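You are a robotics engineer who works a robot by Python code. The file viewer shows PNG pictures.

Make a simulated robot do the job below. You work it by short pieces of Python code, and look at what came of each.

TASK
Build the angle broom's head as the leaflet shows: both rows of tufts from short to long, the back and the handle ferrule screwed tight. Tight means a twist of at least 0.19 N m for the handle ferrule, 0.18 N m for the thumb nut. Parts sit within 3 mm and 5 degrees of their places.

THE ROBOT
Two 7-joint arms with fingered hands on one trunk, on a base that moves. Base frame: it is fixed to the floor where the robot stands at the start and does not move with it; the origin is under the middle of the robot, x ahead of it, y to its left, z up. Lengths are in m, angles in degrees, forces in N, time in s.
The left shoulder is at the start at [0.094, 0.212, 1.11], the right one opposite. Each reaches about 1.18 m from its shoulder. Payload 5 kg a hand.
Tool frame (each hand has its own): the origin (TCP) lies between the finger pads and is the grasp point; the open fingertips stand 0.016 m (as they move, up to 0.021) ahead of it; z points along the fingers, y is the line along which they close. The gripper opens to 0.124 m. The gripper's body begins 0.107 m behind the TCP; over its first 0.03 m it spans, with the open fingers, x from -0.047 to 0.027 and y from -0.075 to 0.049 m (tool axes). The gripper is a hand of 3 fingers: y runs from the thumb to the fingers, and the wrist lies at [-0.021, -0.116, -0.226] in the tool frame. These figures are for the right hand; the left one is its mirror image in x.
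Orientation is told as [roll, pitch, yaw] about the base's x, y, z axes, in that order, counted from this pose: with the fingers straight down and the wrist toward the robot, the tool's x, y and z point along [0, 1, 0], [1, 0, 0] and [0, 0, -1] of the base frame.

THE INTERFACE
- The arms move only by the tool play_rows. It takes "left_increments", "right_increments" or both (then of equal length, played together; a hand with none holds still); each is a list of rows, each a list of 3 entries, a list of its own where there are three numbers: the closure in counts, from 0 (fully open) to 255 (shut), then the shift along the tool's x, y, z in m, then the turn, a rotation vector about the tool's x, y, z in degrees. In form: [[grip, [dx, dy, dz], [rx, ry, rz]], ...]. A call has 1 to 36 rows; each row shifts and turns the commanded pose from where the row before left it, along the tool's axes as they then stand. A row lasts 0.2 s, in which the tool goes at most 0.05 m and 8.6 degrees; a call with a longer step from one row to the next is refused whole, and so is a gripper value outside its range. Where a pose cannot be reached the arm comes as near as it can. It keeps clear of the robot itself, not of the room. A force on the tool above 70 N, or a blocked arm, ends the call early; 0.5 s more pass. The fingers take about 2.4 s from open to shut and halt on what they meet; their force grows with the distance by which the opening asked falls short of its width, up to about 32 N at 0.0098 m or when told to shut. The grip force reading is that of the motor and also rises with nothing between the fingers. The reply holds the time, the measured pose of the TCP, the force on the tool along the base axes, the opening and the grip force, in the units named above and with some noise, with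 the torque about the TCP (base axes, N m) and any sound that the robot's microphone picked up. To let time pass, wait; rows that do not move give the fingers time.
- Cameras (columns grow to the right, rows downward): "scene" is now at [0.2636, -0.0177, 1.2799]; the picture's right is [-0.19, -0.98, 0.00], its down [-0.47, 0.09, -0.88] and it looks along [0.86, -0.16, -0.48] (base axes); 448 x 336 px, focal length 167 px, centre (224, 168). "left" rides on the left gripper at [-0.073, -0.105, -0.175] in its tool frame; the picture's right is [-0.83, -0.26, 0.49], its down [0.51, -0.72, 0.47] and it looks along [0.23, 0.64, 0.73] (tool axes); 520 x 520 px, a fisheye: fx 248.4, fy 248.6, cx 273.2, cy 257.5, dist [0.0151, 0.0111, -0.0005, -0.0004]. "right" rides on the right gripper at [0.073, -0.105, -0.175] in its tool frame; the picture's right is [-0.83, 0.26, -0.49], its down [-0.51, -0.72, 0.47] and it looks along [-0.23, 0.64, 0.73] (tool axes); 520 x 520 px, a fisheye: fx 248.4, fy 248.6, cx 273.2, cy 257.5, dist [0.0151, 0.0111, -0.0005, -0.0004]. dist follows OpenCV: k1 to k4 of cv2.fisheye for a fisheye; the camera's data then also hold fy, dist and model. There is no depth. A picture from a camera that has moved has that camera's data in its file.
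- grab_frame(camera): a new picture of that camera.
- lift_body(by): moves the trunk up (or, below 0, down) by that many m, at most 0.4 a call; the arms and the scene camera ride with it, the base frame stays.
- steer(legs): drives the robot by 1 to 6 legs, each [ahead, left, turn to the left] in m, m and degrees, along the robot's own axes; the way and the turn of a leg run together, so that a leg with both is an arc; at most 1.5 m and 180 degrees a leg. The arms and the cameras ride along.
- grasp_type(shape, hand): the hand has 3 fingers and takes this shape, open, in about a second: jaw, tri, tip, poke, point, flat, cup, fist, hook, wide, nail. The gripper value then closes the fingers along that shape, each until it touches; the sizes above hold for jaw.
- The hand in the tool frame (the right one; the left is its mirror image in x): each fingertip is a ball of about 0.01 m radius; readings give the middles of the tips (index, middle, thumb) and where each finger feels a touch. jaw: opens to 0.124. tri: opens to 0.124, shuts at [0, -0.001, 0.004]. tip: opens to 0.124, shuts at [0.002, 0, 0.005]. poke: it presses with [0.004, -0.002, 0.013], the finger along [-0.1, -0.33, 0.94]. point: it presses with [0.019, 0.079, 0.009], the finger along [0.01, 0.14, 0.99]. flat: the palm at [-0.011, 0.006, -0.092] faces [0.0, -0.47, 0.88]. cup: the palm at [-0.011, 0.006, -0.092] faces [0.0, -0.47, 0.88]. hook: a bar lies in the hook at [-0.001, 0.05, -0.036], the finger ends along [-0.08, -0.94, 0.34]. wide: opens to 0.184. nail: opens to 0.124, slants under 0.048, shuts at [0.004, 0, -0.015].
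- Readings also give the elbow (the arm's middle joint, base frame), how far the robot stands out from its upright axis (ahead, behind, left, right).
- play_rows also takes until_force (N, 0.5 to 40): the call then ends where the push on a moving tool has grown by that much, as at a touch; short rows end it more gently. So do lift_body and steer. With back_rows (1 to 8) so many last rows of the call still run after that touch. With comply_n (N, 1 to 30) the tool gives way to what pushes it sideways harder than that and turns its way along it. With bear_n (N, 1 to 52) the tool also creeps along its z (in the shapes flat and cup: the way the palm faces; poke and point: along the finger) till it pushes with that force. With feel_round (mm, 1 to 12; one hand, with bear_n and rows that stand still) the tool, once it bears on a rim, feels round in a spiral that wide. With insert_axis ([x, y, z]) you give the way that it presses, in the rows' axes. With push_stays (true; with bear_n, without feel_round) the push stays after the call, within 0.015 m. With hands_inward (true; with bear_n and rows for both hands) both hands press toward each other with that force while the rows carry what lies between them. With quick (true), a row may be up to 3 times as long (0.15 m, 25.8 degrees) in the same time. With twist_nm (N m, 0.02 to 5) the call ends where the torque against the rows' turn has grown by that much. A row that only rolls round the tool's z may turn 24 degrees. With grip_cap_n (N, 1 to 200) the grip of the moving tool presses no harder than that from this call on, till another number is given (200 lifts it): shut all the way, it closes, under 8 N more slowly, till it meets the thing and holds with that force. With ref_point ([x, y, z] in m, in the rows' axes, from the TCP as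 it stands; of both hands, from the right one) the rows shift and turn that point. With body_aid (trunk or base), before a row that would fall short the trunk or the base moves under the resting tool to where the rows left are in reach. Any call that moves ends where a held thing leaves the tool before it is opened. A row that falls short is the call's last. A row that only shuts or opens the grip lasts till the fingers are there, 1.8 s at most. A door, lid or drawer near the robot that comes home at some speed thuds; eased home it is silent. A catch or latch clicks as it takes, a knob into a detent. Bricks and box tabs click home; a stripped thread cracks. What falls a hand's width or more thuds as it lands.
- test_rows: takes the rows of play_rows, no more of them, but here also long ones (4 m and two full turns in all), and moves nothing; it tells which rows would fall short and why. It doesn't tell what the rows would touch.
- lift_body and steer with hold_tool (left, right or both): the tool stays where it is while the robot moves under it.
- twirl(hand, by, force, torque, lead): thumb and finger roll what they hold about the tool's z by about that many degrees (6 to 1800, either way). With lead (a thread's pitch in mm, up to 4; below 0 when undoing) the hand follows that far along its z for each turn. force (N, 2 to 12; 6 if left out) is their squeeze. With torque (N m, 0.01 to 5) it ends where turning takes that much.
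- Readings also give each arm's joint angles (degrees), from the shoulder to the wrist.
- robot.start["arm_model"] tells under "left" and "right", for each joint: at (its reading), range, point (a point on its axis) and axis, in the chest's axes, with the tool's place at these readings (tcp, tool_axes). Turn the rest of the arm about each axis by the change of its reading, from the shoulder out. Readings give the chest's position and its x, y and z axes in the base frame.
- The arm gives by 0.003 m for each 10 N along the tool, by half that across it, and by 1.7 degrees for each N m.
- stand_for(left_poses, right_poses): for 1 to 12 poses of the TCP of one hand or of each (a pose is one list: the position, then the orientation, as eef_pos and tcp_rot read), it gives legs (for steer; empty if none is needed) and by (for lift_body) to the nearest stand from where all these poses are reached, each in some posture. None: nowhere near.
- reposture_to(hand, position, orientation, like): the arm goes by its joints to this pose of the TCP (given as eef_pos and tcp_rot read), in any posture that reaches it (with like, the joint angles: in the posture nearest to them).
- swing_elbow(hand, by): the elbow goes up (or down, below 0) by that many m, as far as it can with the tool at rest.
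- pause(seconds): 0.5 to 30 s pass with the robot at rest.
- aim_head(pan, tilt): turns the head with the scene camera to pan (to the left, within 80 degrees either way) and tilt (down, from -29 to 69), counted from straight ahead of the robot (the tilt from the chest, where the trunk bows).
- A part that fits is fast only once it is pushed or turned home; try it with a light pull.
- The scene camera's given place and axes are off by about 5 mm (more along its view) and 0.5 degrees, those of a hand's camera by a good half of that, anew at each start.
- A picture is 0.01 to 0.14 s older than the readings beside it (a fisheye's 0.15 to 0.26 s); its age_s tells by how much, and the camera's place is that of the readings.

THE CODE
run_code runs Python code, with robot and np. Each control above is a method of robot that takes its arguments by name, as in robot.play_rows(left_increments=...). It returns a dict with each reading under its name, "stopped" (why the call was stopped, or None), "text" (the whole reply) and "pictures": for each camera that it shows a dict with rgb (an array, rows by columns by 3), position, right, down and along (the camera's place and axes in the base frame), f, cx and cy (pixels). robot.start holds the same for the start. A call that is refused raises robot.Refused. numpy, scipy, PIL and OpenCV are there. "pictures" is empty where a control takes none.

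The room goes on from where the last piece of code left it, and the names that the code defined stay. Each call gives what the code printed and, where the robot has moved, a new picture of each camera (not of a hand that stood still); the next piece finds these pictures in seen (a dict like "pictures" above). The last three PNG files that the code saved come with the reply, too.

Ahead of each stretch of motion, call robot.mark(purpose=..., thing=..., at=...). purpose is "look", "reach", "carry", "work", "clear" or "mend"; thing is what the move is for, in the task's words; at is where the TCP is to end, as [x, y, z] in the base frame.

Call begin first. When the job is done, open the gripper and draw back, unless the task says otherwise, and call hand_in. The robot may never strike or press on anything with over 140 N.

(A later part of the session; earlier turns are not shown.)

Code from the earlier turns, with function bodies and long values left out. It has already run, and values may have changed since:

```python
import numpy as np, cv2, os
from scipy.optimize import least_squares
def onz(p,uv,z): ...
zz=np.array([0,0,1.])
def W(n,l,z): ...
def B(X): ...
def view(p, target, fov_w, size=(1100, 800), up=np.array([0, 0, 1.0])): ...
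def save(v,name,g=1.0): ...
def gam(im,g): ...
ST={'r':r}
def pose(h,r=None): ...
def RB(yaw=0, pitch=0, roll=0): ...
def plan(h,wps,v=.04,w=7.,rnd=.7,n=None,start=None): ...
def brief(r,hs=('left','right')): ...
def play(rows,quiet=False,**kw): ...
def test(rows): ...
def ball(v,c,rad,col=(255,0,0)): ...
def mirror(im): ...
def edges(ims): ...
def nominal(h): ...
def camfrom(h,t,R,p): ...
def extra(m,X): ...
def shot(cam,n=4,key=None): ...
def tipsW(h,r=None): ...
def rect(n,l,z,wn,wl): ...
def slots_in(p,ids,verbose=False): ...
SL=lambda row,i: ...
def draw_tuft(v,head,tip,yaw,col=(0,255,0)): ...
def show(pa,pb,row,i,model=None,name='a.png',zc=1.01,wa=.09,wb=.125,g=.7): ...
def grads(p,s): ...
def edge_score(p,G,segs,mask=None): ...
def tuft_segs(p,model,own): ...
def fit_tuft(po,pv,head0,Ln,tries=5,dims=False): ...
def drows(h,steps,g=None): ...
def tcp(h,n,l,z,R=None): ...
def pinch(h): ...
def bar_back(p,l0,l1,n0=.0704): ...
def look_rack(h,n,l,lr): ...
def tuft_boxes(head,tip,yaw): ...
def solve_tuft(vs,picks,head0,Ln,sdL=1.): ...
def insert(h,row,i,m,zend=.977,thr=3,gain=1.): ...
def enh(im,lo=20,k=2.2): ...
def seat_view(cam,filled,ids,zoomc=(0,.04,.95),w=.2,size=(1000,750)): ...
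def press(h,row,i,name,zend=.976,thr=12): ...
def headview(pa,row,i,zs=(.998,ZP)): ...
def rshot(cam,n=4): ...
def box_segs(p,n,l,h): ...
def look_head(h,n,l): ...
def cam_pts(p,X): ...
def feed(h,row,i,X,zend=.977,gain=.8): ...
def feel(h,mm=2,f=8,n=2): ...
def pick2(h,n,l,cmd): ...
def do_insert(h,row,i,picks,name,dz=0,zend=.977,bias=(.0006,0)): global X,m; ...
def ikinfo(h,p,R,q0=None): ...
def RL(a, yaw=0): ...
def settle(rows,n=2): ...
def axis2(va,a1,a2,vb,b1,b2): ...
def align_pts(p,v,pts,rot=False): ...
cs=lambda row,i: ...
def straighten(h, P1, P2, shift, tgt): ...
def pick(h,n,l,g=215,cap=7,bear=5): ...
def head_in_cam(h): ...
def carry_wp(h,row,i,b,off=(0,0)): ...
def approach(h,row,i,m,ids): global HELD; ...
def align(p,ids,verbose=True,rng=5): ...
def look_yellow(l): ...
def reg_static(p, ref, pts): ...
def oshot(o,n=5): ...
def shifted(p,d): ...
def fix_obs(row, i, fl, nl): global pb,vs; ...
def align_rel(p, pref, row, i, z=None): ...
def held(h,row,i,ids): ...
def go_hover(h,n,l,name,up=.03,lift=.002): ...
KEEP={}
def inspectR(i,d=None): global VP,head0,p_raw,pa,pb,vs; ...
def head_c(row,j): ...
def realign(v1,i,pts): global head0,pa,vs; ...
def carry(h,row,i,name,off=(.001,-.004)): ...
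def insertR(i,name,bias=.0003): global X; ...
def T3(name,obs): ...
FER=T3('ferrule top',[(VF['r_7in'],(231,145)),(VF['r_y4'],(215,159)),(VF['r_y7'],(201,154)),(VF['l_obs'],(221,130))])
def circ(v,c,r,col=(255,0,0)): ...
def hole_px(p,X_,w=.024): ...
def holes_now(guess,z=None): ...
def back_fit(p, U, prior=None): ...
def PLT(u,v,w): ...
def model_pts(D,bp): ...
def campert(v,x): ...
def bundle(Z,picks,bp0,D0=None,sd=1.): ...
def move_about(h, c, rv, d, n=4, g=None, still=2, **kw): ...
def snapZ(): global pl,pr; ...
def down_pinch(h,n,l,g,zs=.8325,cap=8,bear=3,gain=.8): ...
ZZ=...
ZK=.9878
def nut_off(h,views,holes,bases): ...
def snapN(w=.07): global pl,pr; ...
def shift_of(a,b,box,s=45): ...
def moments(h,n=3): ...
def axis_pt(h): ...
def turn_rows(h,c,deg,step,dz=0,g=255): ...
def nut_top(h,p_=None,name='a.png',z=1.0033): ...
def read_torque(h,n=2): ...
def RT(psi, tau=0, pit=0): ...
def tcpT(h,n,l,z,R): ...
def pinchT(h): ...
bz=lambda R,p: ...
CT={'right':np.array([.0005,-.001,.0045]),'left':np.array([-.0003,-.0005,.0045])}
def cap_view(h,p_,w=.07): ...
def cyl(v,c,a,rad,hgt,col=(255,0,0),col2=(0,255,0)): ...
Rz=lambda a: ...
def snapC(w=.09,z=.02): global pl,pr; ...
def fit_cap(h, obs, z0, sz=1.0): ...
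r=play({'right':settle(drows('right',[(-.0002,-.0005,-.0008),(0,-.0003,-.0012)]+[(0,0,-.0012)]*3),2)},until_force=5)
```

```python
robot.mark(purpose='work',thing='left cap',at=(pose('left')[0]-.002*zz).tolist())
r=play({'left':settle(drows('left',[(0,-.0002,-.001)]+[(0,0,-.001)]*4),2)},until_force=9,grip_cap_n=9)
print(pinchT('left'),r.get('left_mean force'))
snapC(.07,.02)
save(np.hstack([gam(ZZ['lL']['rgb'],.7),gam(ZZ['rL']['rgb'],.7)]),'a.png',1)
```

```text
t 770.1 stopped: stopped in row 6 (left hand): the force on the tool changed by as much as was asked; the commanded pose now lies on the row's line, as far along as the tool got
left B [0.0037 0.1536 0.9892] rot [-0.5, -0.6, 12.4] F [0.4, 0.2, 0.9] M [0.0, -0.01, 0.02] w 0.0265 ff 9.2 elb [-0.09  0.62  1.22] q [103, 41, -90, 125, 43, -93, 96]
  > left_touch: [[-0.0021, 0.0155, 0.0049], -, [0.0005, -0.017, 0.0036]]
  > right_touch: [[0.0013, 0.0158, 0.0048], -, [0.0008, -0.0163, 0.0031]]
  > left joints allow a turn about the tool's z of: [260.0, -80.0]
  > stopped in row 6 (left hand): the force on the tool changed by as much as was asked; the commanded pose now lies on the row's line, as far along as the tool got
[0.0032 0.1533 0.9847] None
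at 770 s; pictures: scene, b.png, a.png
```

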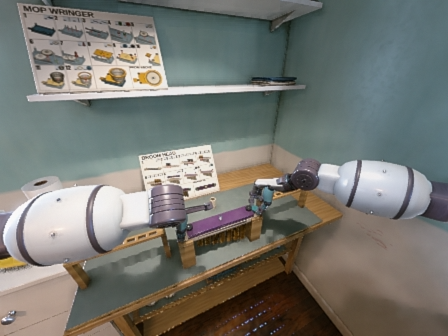

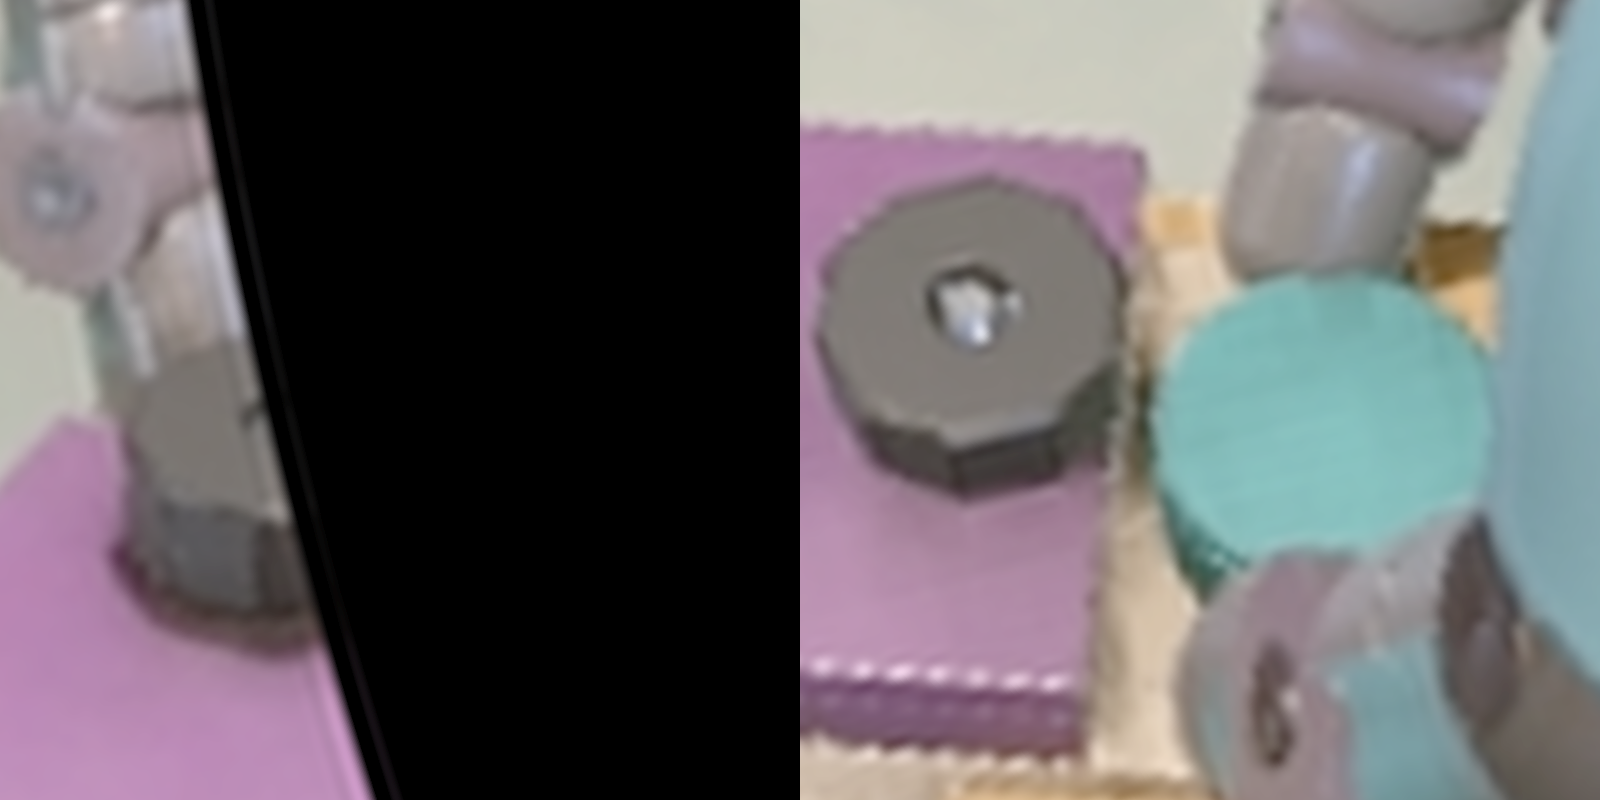

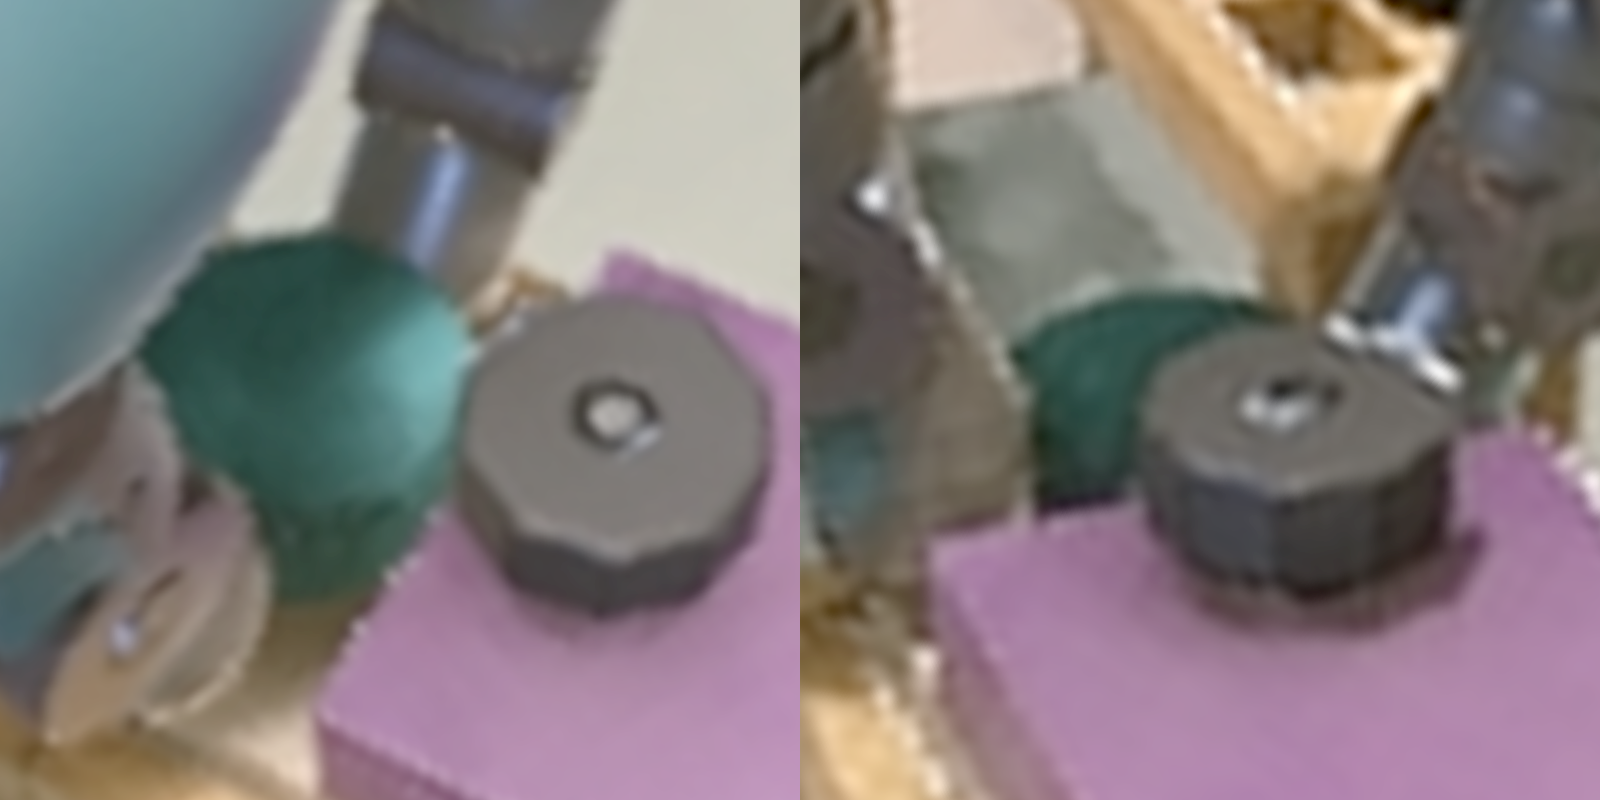

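```python
robot.mark(purpose='work',thing='right cap',at=pose('right')[0].tolist())
r=play({'right':settle(drows('right',[(0,0,.0007)]*4),3)},until_force=3.5)
print(pinchT('right'),r.get('right_mean force'))
```

```text
t 771.9 stopped: stopped in row 6 (right hand): the force on the tool changed by as much as was asked; the commanded pose now lies on the row's line, as far along as the tool got
right B [ 0.0027 -0.1548  0.989 ] rot [21.6, -0.1, 12.6] F [0.6, -0.2, -2.1] M [0.01, -0.02, -0.01] w 0.0284 ff 7.0 elb [-0.51 -0.45  1.23] q [96, 68, -83, 111, 77, -43, 41]
  > left_touch: [[-0.0018, 0.0151, 0.0036], -, [0.0007, -0.0167, 0.0031]]
  > right_touch: [[0.0007, 0.0157, 0.004], -, [0.0001, -0.0171, 0.0024]]
  > right joints allow a turn about the tool's z of: [140.0, -190.0]
  > stopped in row 6 (right hand): the force on the tool changed by as much as was asked; the commanded pose now lies on the row's line, as far along as the tool got
[ 0.0017 -0.1527  0.985 ] [0.12, -0.05, -3.34]
at 772 s; pictures: scene
```

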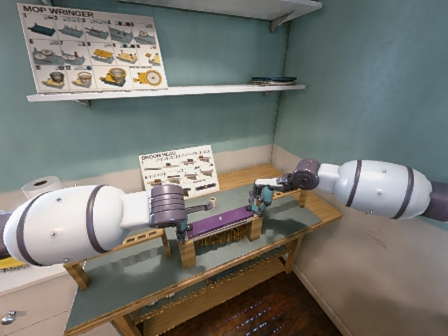

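```python
pl=rshot('left',8); pr=rshot('right',8)
print(FER)
vFl=view(pl,W(FER[0],FER[1],.86),.10,(700,700)); vFr=view(pr,W(FER[0],FER[1],.86),.10,(700,700))
vSl=view(pl,W(.0018,0,.995),.08,(700,700)); vSr=view(pr,W(.0018,0,.995),.08,(700,700))
KEEP['cap_l']=pl; KEEP['cap_r']=pr
save(np.hstack([vFl['rgb'],vFr['rgb']]),'a.png',1); save(np.hstack([vSl['rgb'],vSr['rgb']]),'b.png',1)
print(CT)
```

```text
[ 0.2415 -0.0511  0.8901]
{'right': array([ 0.0005, -0.001 ,  0.0045]), 'left': array([-0.0003, -0.0005,  0.0045])}
at 772 s; pictures: a.png, b.png
```

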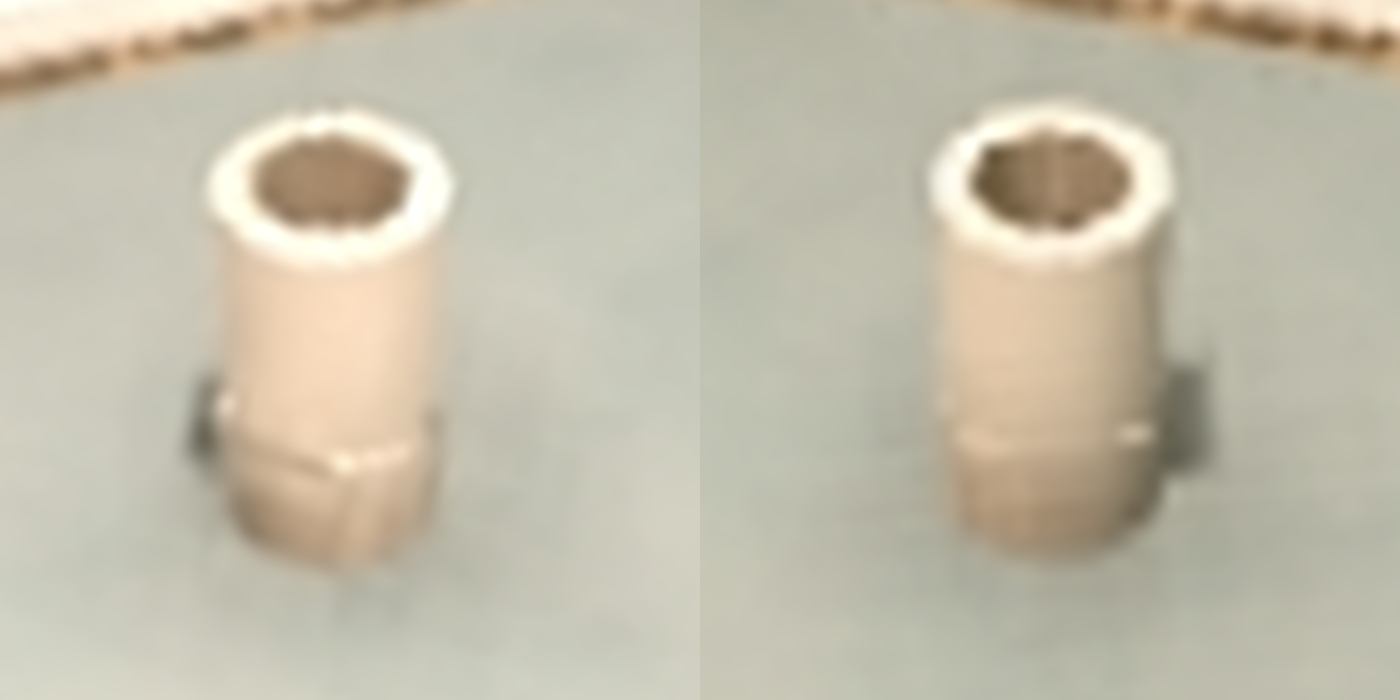

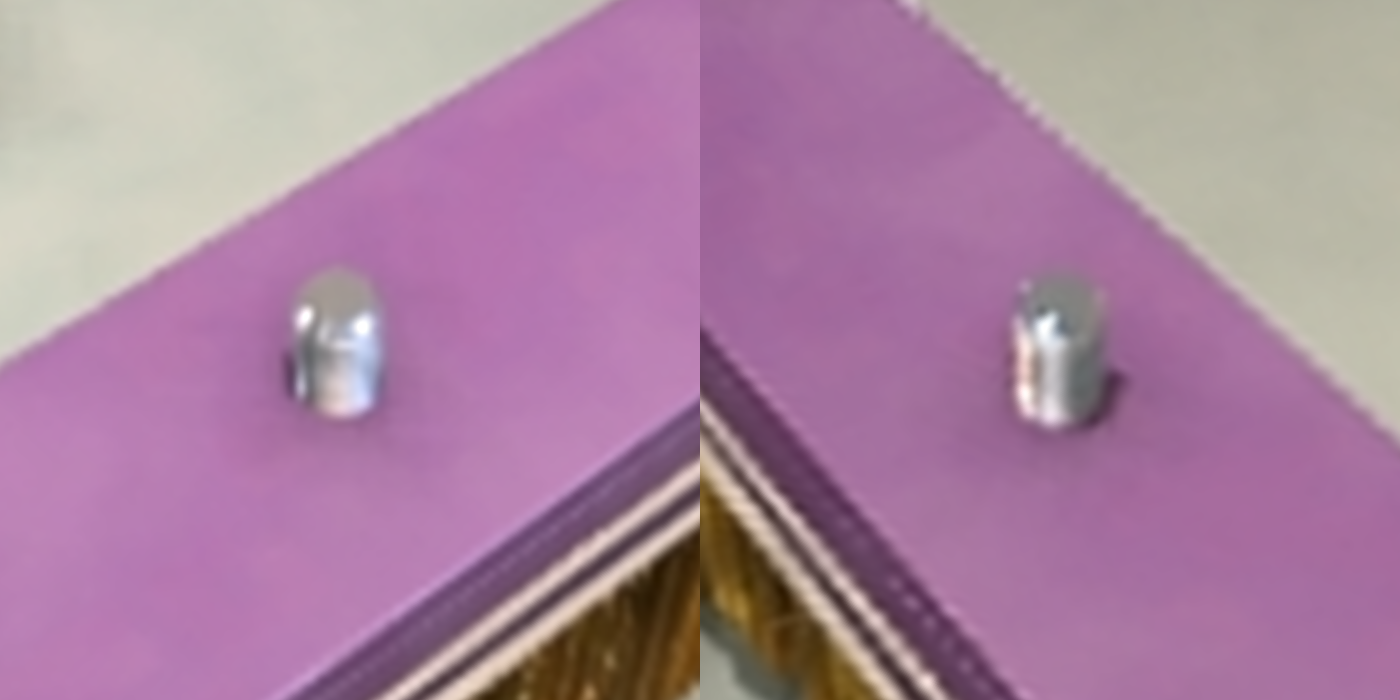

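```python
Ft=T3('ferrule top',[(vFl,(330,187)),(vFr,(350,182))])
St=T3('stud top',[(vSl,(338,300)),(vSr,(358,305))]); Sb=T3('stud base',[(vSl,(336,385)),(vSr,(358,395))])
print(B(onz(vSl,(336,385),ZK)),B(onz(vSr,(358,395),ZK)))
for yaw in (0,20,35):
    R=RB(yaw)
    print('--- yaw',yaw)
    t0,R0r=pose('right')
    wps=[(t0+.05*zz,None,155),(tcpT('right',.17,-.08,1.03,R),R,130),(tcpT('right',.241,-.05,.935,R),R,130),(tcpT('right',.241,-.05,.865,R),R,130),(tcpT('right',.241,-.05,1.06,R),R,130),(tcpT('right',.002,0,1.06,R),R,130),(tcpT('right',.002,0,1.02,R),R,130),(tcpT('right',.002,0,1.02,RB(yaw-70)),RB(yaw-70),130)]
    rows=plan('right',wps,v=.08,w=12,rnd=0,n=30); test({'right':rows})
```

```text
ferrule top [245.9 -49.7 886.6] [[-0.5, -1.7], [-0.3, 1.8]]
stud top [   3.4    0.  1001.7] [[2.8, 4.2], [3.4, -3.7]]
stud base [  3.5   0.5 986.6] [[1.5, 2.2], [1.8, -1.9]]
[0.0032 0.001  0.9878] [ 0.0025 -0.0006  0.9878]
--- yaw 0
every row is in reach
right fingertips at the last pose, as now bent (base frame): [[0.833, -0.334, 1.021], [0.808, -0.32, 1.097], [0.807, -0.295, 1.023]]
--- yaw 20
every row is in reach
right fingertips at the last pose, as now bent (base frame): [[0.839, -0.328, 1.021], [0.81, -0.323, 1.097], [0.801, -0.3, 1.023]]
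--- yaw 35
every row is in reach
right fingertips at the last pose, as now bent (base frame): [[0.842, -0.323, 1.021], [0.813, -0.325, 1.097], [0.798, -0.305, 1.023]]
at 772 s; pictures: scene
```

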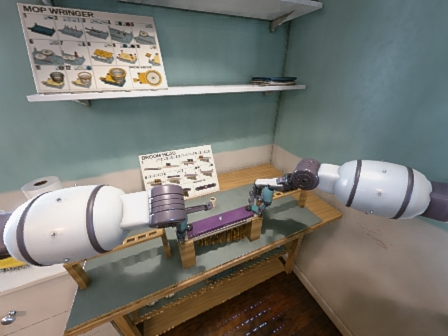

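```python
for yaw in (10,20,30):
    R=RB(yaw); print('yaw',yaw)
    q=ikinfo('right',tcpT('right',.243,-.05,.865,R),R); q=ikinfo('right',tcpT('right',.002,0,1.02,R),R,q)
    for d in (35,70,90):
        R2=RB(yaw-d); q=ikinfo('right',tcpT('right',.002,0,1.02,R2),R2,q)
print([j['range'] for j in robot.start['arm_model']['right']['joints']] if 'joints' in robot.start['arm_model']['right'] else robot.start['arm_model']['right'])
```

```text
yaw 10
[ 92.  30. -78.  74.  57. -51.  26.] 0.0 [-0.26 -0.28  1.14]
[ 98.  50. -77. 122.  54. -72.  51.] 0.0 [-0.37 -0.4   1.21]
[110.  43. -92. 123.  49. -89.  93.] 0.0 [-0.31 -0.36  1.27]
[ 125.   32. -109.  116.   66.  -99.  131.] 0.0 [-0.26 -0.3   1.37]
[ 130.   26. -116.  110.   80. -100.  149.] 0.0 [-0.23 -0.26  1.41]
yaw 20
[ 91.  30. -77.  71.  66. -49.  10.] 0.0 [-0.26 -0.28  1.14]
[ 95.  51. -74. 120.  60. -67.  38.] 0.0 [-0.38 -0.4   1.2 ]
[105.  46. -87. 123.  48. -85.  81.] 0.0 [-0.33 -0.38  1.24]
[ 121.   35. -105.  119.   60.  -97.  121.] 0.0 [-0.27 -0.32  1.34]
[ 128.   28. -113.  113.   73.  -99.  141.] 0.0 [-0.24 -0.28  1.39]
yaw 30
[ 91.  29. -74.  67.  75. -50.  -8.] 0.0 [-0.26 -0.27  1.13]
[ 93.  51. -72. 118.  66. -64.  24.] 0.0 [-0.38 -0.4   1.19]
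[101.  47. -81. 123.  49. -80.  69.] 0.0 [-0.35 -0.39  1.22]
[ 117.   39. -100.  121.   55.  -95.  110.] 0.0 [-0.29 -0.34  1.31]
[ 125.   32. -110.  116.   67.  -98.  132.] 0.0 [-0.26 -0.3   1.37]
{'at': [42.42, 96.03, 28.08, 113.5, 94.16, -86.45, 26.3], 'range': [[-66.0, 170.0], [-23.0, 147.0], [-147.0, 147.0], [2.0, 144.0], [-164.0, 164.0], [-115.0, 115.0], [-172.0, 172.0]], 'point': [[0.02, -0.128, 0.0], [0.02, -0.2117, 0.0], [0.0098, -0.3545, 0.0111], [-0.0018, -0.6857, 0.0708], [0.0481, -0.6553, 0.2044], [0.149, -0.5226, 0.4542], [0.2013, -0.5227, 0.4372]], 'axis': [[0.0, -1.0, 0.0], [-0.7382, 0.0, -0.6746], [-0.0708, -0.9945, 0.0775], [-0.9394, 0.0926, 0.3302], [0.3359, 0.4419, 0.8318], [0.1368, -0.8967, 0.421], [0.9509, -0.0002, -0.3095]], 'slides': [False, False, False, False, False, False, False], 'tcp': [0.3731, -0.5013, 0.3358], 'tool_axes': [[0.0003, 1.0, 0.0003], [0.8194, -0.0004, 0.5732], [0.5732, 0.0, -0.8194]]}
at 772 s; pictures: none, as the robot has not moved
```

```python
FER=np.array([.243,-.0503,.889]); RF=RB(20)
goal=tcpT('right',FER[0],FER[1],.925,RF)
robot.mark(purpose='clear',thing='caps',at=(pose('right')[0]+.05*zz).tolist())
r=play({'left':[[168,[0,0,0],[0,0,0]]],'right':[[165,[0,0,0],[0,0,0]]]},quiet=True)
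print(r['left_grip_width'],r['right_grip_width'],r['left_touch'],r['right_touch'],r['left_wrist_force'],r['right_wrist_force'])
if r['left_grip_width']>.035 and r['right_grip_width']>.035:
    t0,R0r=pose('right'); tl,Rl=pose('left')
    rr=plan('right',[(t0+.055*zz,None,165,.02),(tcpT('right',.16,-.08,1.035,RF),RF,135,.035),(goal,RF,130,.03)],w=6)
    n=len(rr)
    up=np.diff((1-np.cos(np.linspace(0,np.pi,5)))/2)*.021
    rl=drows('left',[(0,0,u) for u in up],168)+[[168,[0,0,0],[0,0,0]]]+[[min(255,168+22*(i+1)),[0,0,0],[0,0,0]] for i in range(n-5)]
    robot.mark(purpose='reach',thing='handle ferrule',at=goal.tolist())
    r=play({'left':settle(rl,2),'right':settle(rr,2)})
    print(pinchT('left'),pinchT('right'),r['left_fingertips'])
    pl=rshot('left',8); pr=rshot('right',8)
    vL=view(pl,PLT(.143,0,.02),.09,(700,700)); vFr=view(pr,W(FER[0],FER[1],.88),.14,(700,700))
    save(np.hstack([gam(vL['rgb'],.7),vFr['rgb']]),'a.png',1)
```

```text
Traceback (most recent call last):
  File "code201", line 5, in <module>
    print(r['left_grip_width'],r['right_grip_width'],r['left_touch'],r['right_touch'],r['left_wrist_force'],r['right_wrist_force'])
                                                     ~^^^^^^^^^^^^^^
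KeyError: 'left_touch'
at 774 s; pictures: scene, right, left
```

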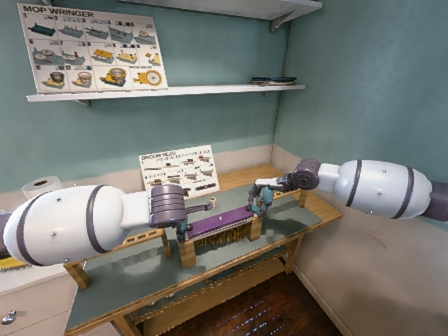

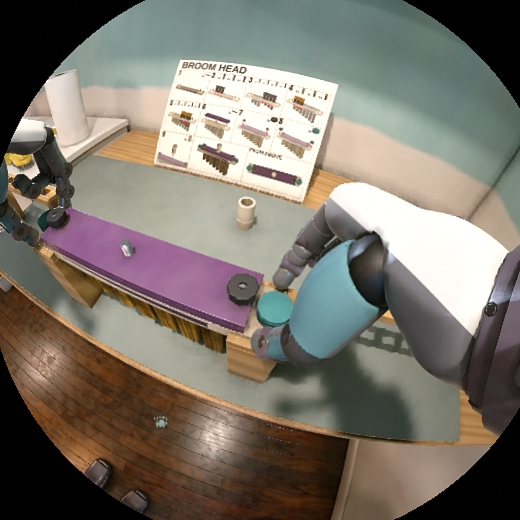

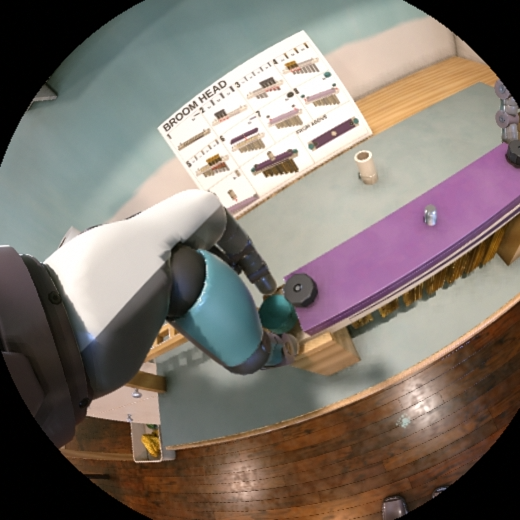

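```python
brief(r)
if r['left_grip_width']>.035 and r['right_grip_width']>.035:
    t0,R0r=pose('right'); tl,Rl=pose('left')
    rr=plan('right',[(t0+.055*zz,None,165,.02),(tcpT('right',.16,-.08,1.035,RF),RF,135,.035),(goal,RF,130,.03)],w=6)
    n=len(rr)
    up=np.diff((1-np.cos(np.linspace(0,np.pi,5)))/2)*.021
    rl=drows('left',[(0,0,u) for u in up],168)+[[168,[0,0,0],[0,0,0]]]+[[min(255,168+22*(i+1)),[0,0,0],[0,0,0]] for i in range(n-5)]
    robot.mark(purpose='reach',thing='handle ferrule',at=goal.tolist())
    r=play({'left':settle(rl,2),'right':settle(rr,2)})
    print(pinchT('left'),pinchT('right'),r['left_fingertips'])
    pl=rshot('left',8); pr=rshot('right',8)
    vL=view(pl,PLT(.143,0,.02),.09,(700,700)); vFr=view(pr,W(FER[0],FER[1],.88),.14,(700,700))
    save(np.hstack([gam(vL['rgb'],.7),vFr['rgb']]),'a.png',1)
```

```text
t 773.5 stopped: None
left B [0.0046 0.1533 0.9887] rot [-0.5, -0.6, 12.4] F [-0.2, -0.9, -0.5] M [0.0, 0.0, -0.01] w 0.0408 ff 0.0 elb [-0.09  0.62  1.22] q [103, 41, -90, 125, 43, -93, 96]
right B [ 0.0026 -0.1549  0.9894] rot [21.6, -0.1, 12.6] F [0.7, 0.4, 1.1] M [-0.01, 0.02, -0.01] w 0.0425 ff 0.1 elb [-0.51 -0.45  1.23] q [97, 68, -82, 111, 77, -44, 41]
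  > left joints allow a turn about the tool's z of: [260.0, -80.0]
  > right joints allow a turn about the tool's z of: [140.0, -190.0]
t 777.6 stopped: None
left B [0.0043 0.1537 1.0093] rot [-0.5, -0.6, 12.4] F [0.2, 0.5, 0.4] M [0.05, 0.03, 0.0] w 0.0 ff 9.6 elb [-0.09  0.62  1.23] q [104, 41, -88, 126, 45, -95, 96]
right B [ 0.2431 -0.0524  0.9303] rot [0.0, -0.1, 32.0] F [-0.1, -0.8, 0.4] M [0.0, -0.02, 0.03] w 0.0583 ff 0.1 elb [-0.25 -0.3   1.2 ] q [101, 32, -86, 74, 73, -48, 13]
  > left joints allow a turn about the tool's z of: [260.0, -80.0]
  > right joints allow a turn about the tool's z of: [140.0, -70.0]
[0.0038 0.1533 1.0048] [ 0.242  -0.0523  0.9258] [[-0.0052, 0.0062, 0.0044], [0.0117, -0.0036, -0.068], [0.0, -0.0088, 0.0032]]
at 778 s; pictures: scene, right, left, a.png
```

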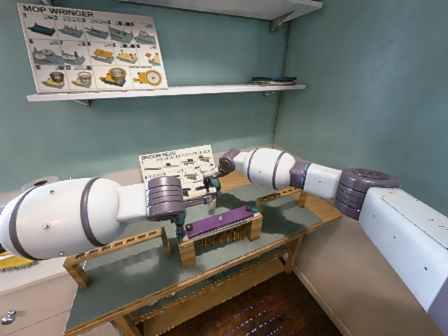

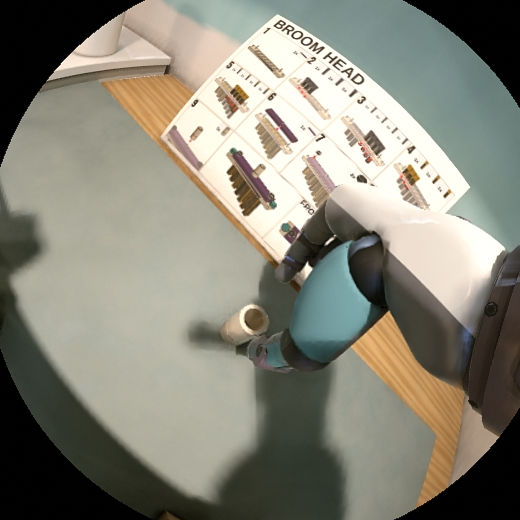

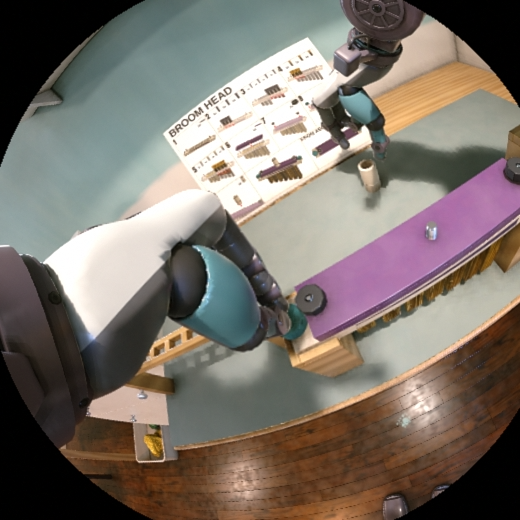

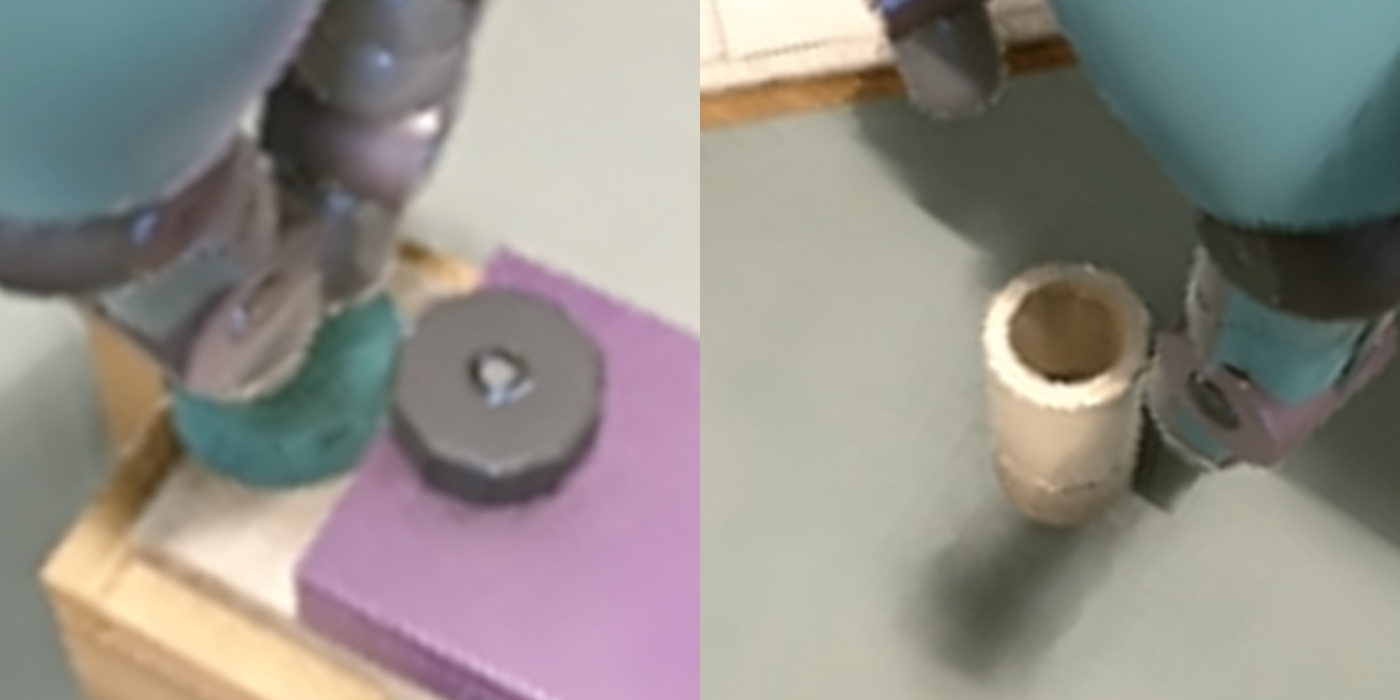

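```python
robot.mark(purpose='work',thing='left cap',at=(pose('left')[0]-.006*zz).tolist())
r=play({'left':drows('left',[(0,.0012,-.001),(0,.0012,-.0015)]+[(0,0,-.0015)]*7)},until_force=14)
print(pinchT('left'))
```

```text
t 780.1 stopped: stopped in row 9 (left hand): the force on the tool changed by as much as was asked; the commanded pose now lies on the row's line, as far along as the tool got
left B [0.0046 0.1549 1.0041] rot [-0.5, -0.5, 12.3] F [0.4, -0.5, 1.2] M [-0.01, 0.0, 0.0] w 0.0 ff 9.5 elb [-0.09  0.62  1.23] q [104, 41, -88, 126, 45, -94, 96]
  > left joints allow a turn about the tool's z of: [260.0, -80.0]
  > heard: snap
  > stopped in row 9 (left hand): the force on the tool changed by as much as was asked; the commanded pose now lies on the row's line, as far along as the tool got
[0.0041 0.1546 0.9996]
at 780 s; pictures: scene, left
```

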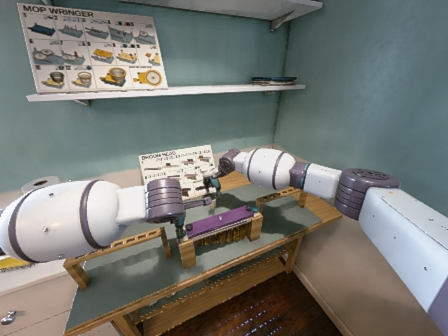

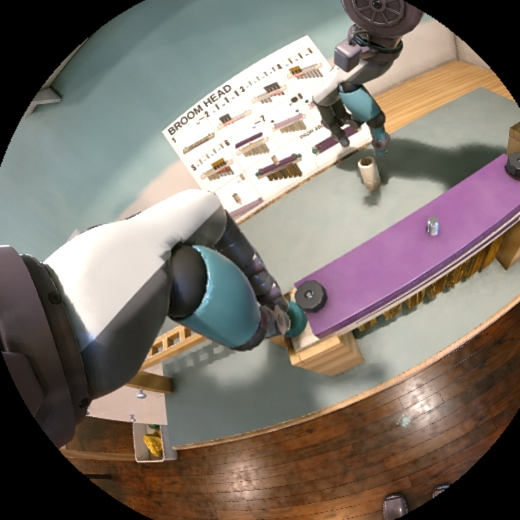

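```python
pr=rshot('right',10); pl=rshot('left',8); KEEP['fer_r']=pr
vFr=view(pr,W(FER[0],FER[1],.875),.09,(800,800)); vFl=view(pl,W(FER[0],FER[1],.89),.14,(800,800))
vLf=view(pr,W(.41,.08,.90),.26,(1400,800))
save(np.hstack([vFr['rgb'],vFl['rgb']]),'a.png',1); save(vLf['rgb'],'b.png',1)
```

```text
at 780 s; pictures: a.png, b.png
```

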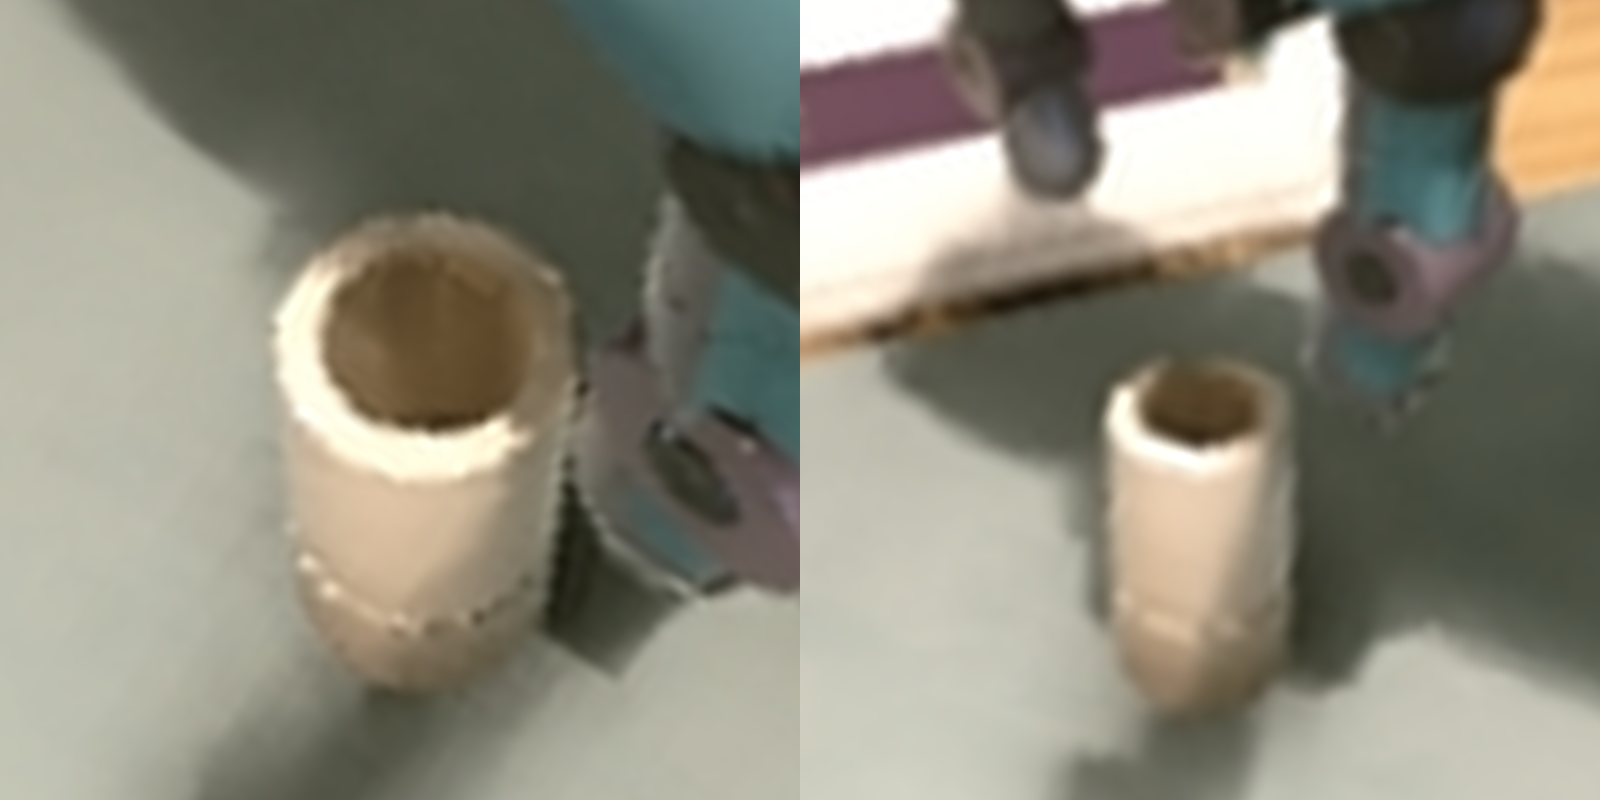

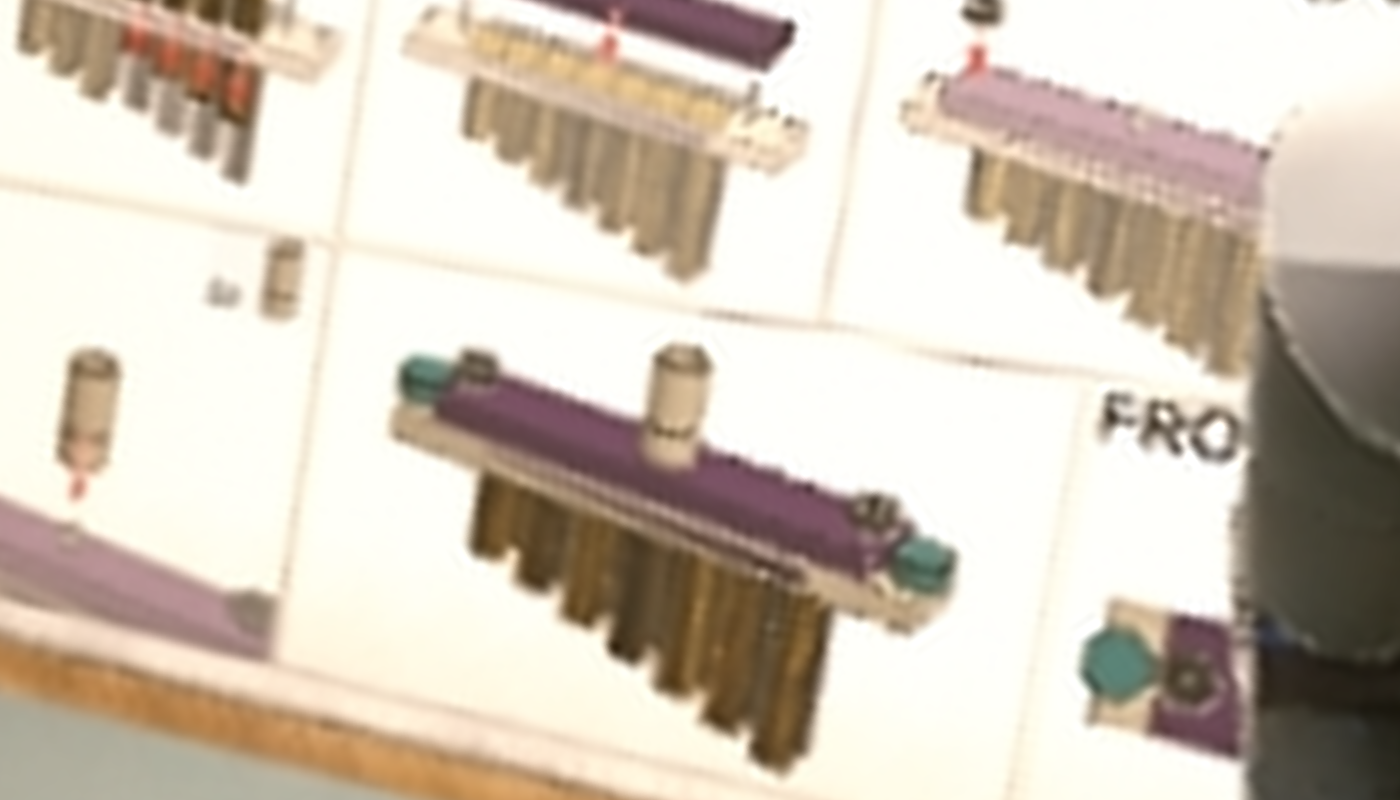

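```python
Ft=T3('ferrule top',[(vFr,(427,343)),(vFl,(400,412))])
tp=np.array([(277,340),(300,272),(360,225),(430,212),(500,228),(560,278),(577,350),(545,430),(490,467),(420,480),(345,455),(295,405)],float)
bt=np.array([(310,625),(345,668),(420,693),(490,672),(530,630)],float)
def ff(x):
    c=W(x[0],x[1],x[2]); out=list((np.linalg.norm(np.array([onz(vFr,p,x[2]) for p in tp])-c,axis=1)-x[3])/.0004)
    c=W(x[0],x[1],.8325); out+=list((np.linalg.norm(np.array([onz(vFr,p,.8325) for p in bt])-c,axis=1)-x[3])/.0006)
    return out
o=least_squares(ff,[.243,-.05,.889,.016]); print(o.x.round(4),np.round(ff(o.x),1))
v=dict(vFr); v['rgb']=v['rgb'].copy(); cyl(v,W(*o.x[:3]),zz,o.x[3],o.x[2]-.8325); circ(v,(o.x[0],o.x[1],.85),o.x[3])
v2=dict(vFl); v2['rgb']=v2['rgb'].copy(); cyl(v2,W(*o.x[:3]),zz,o.x[3],o.x[2]-.8325)
save(np.hstack([v['rgb'],v2['rgb']]),'a.png',1)
print(ST['r']['right_fingertips'],pinchT('right'))
```

```text
ferrule top [244.2 -52.2 885.6] [[-12.2, -3.6], [7.7, 1.4]]
[ 0.2411 -0.0529  0.89    0.0163] [-0.7 -0.1  0.4  0.4  0.3  0.2 -1.   0.   0.5  1.2  0.  -0.7 -0.3  0.3  0.5 -0.3 -1. ]
[[0.0001, 0.039, 0.0046], [-0.0132, -0.0046, -0.0578], [0.0005, -0.0411, 0.0042]] [ 0.2418 -0.052   0.9252]
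at 780 s; pictures: a.png
```

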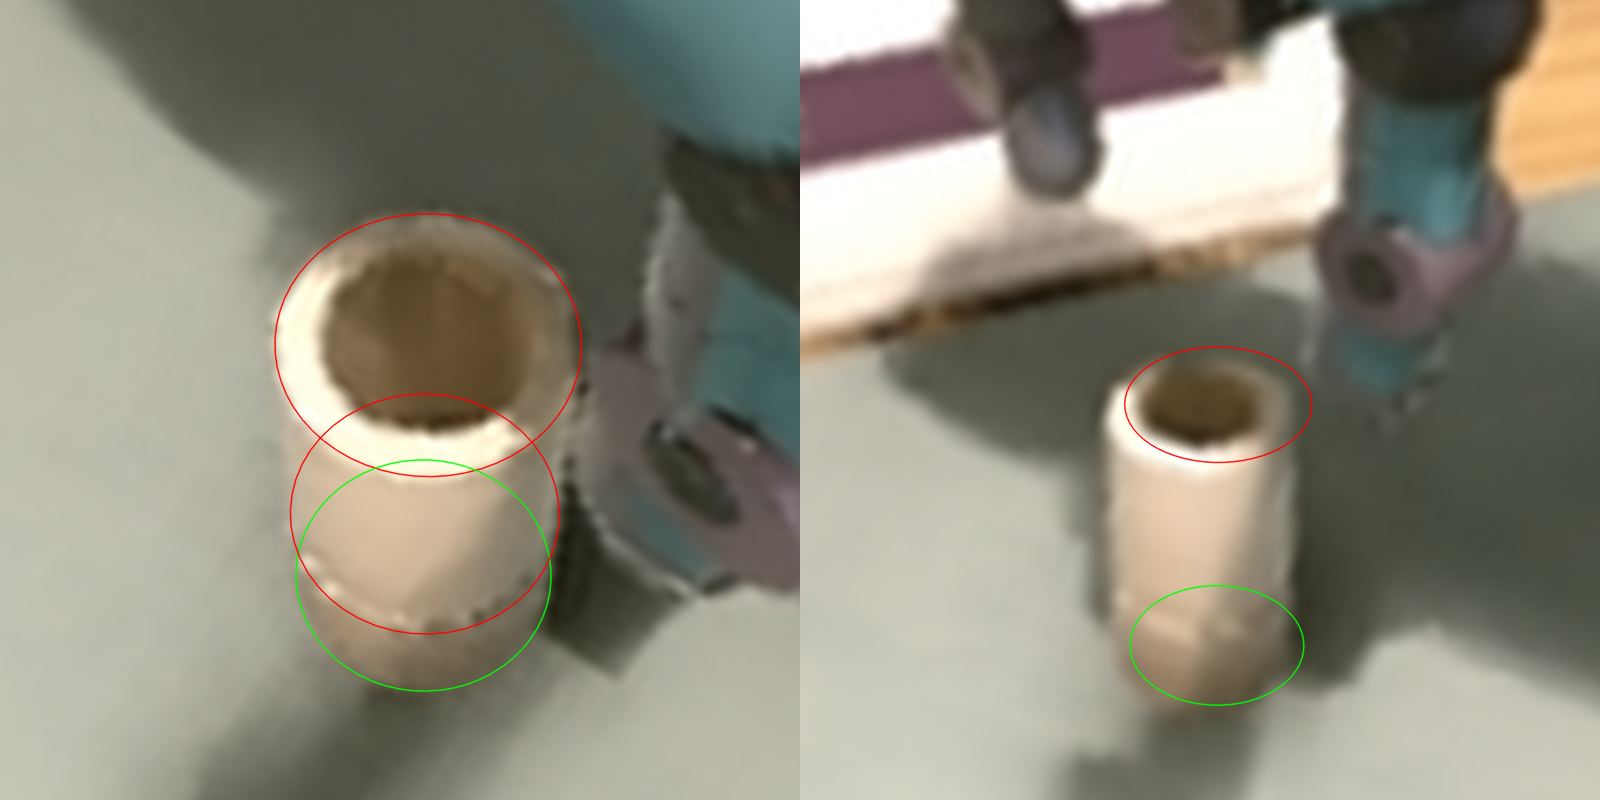

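```python
FER=np.array([.2411,-.0529,.89])
CF=CT['right']+np.array([.001,.0005,0])
goal=W(FER[0],FER[1],.868)-RF@CF
tl,Rl=pose('left'); RLv=RB(-35); gl=tcpT('left',.01,.31,1.05,RLv)
rl=plan('left',[(tl+.04*zz,None,240,.018),(gl,RLv,120,.035)],w=6)
rr=plan('right',[(goal,RF,140,.012)],n=len(rl),rnd=1.5)
test({'left':rl,'right':rr})
robot.mark(purpose='reach',thing='handle ferrule',at=goal.tolist())
r=play({'left':settle(rl,2),'right':settle(rr,2)})
print(pinchT('right'),B(pose('right')[0]+pose('right')[1]@CF))
pr=rshot('right',8); pl=rshot('left',8)
vFr=view(pr,W(FER[0],FER[1],.865),.10,(800,800)); vFl=view(pl,W(FER[0],FER[1],.875),.14,(800,800))
save(np.hstack([vFr['rgb'],vFl['rgb']]),'a.png',1)
```

```text
every row is in reach
left fingertips at the last pose, as now bent (base frame): [[0.765, -0.016, 1.049], [0.763, 0.003, 1.125], [0.753, -0.006, 1.051]]
right fingertips at the last pose, as now bent (base frame): [[1.099, -0.294, 0.866], [1.07, -0.328, 0.929], [1.032, -0.337, 0.868]]
t 783.2 stopped: None
left B [0.0101 0.3103 1.0557] rot [0.2, -0.3, -22.4] F [0.4, 0.5, 0.5] M [-0.01, 0.03, -0.04] w 0.0623 ff 0.0 elb [-0.24  0.8   1.27] q [106, 69, -84, 130, 64, -63, 44]
right B [ 0.2433 -0.0522  0.8718] rot [0.0, 0.1, 32.6] F [0.2, 0.6, -0.3] M [0.01, 0.01, 0.0] w 0.0559 ff 0.0 elb [-0.26 -0.29  1.18] q [97, 31, -87, 71, 72, -45, 12]
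  > left joints allow a turn about the tool's z of: [210.0, -120.0]
  > right joints allow a turn about the tool's z of: [140.0, -70.0]
[ 0.2422 -0.052   0.8673] [ 0.2423 -0.0509  0.8673]
at 783 s; pictures: scene, right, left, a.png
```

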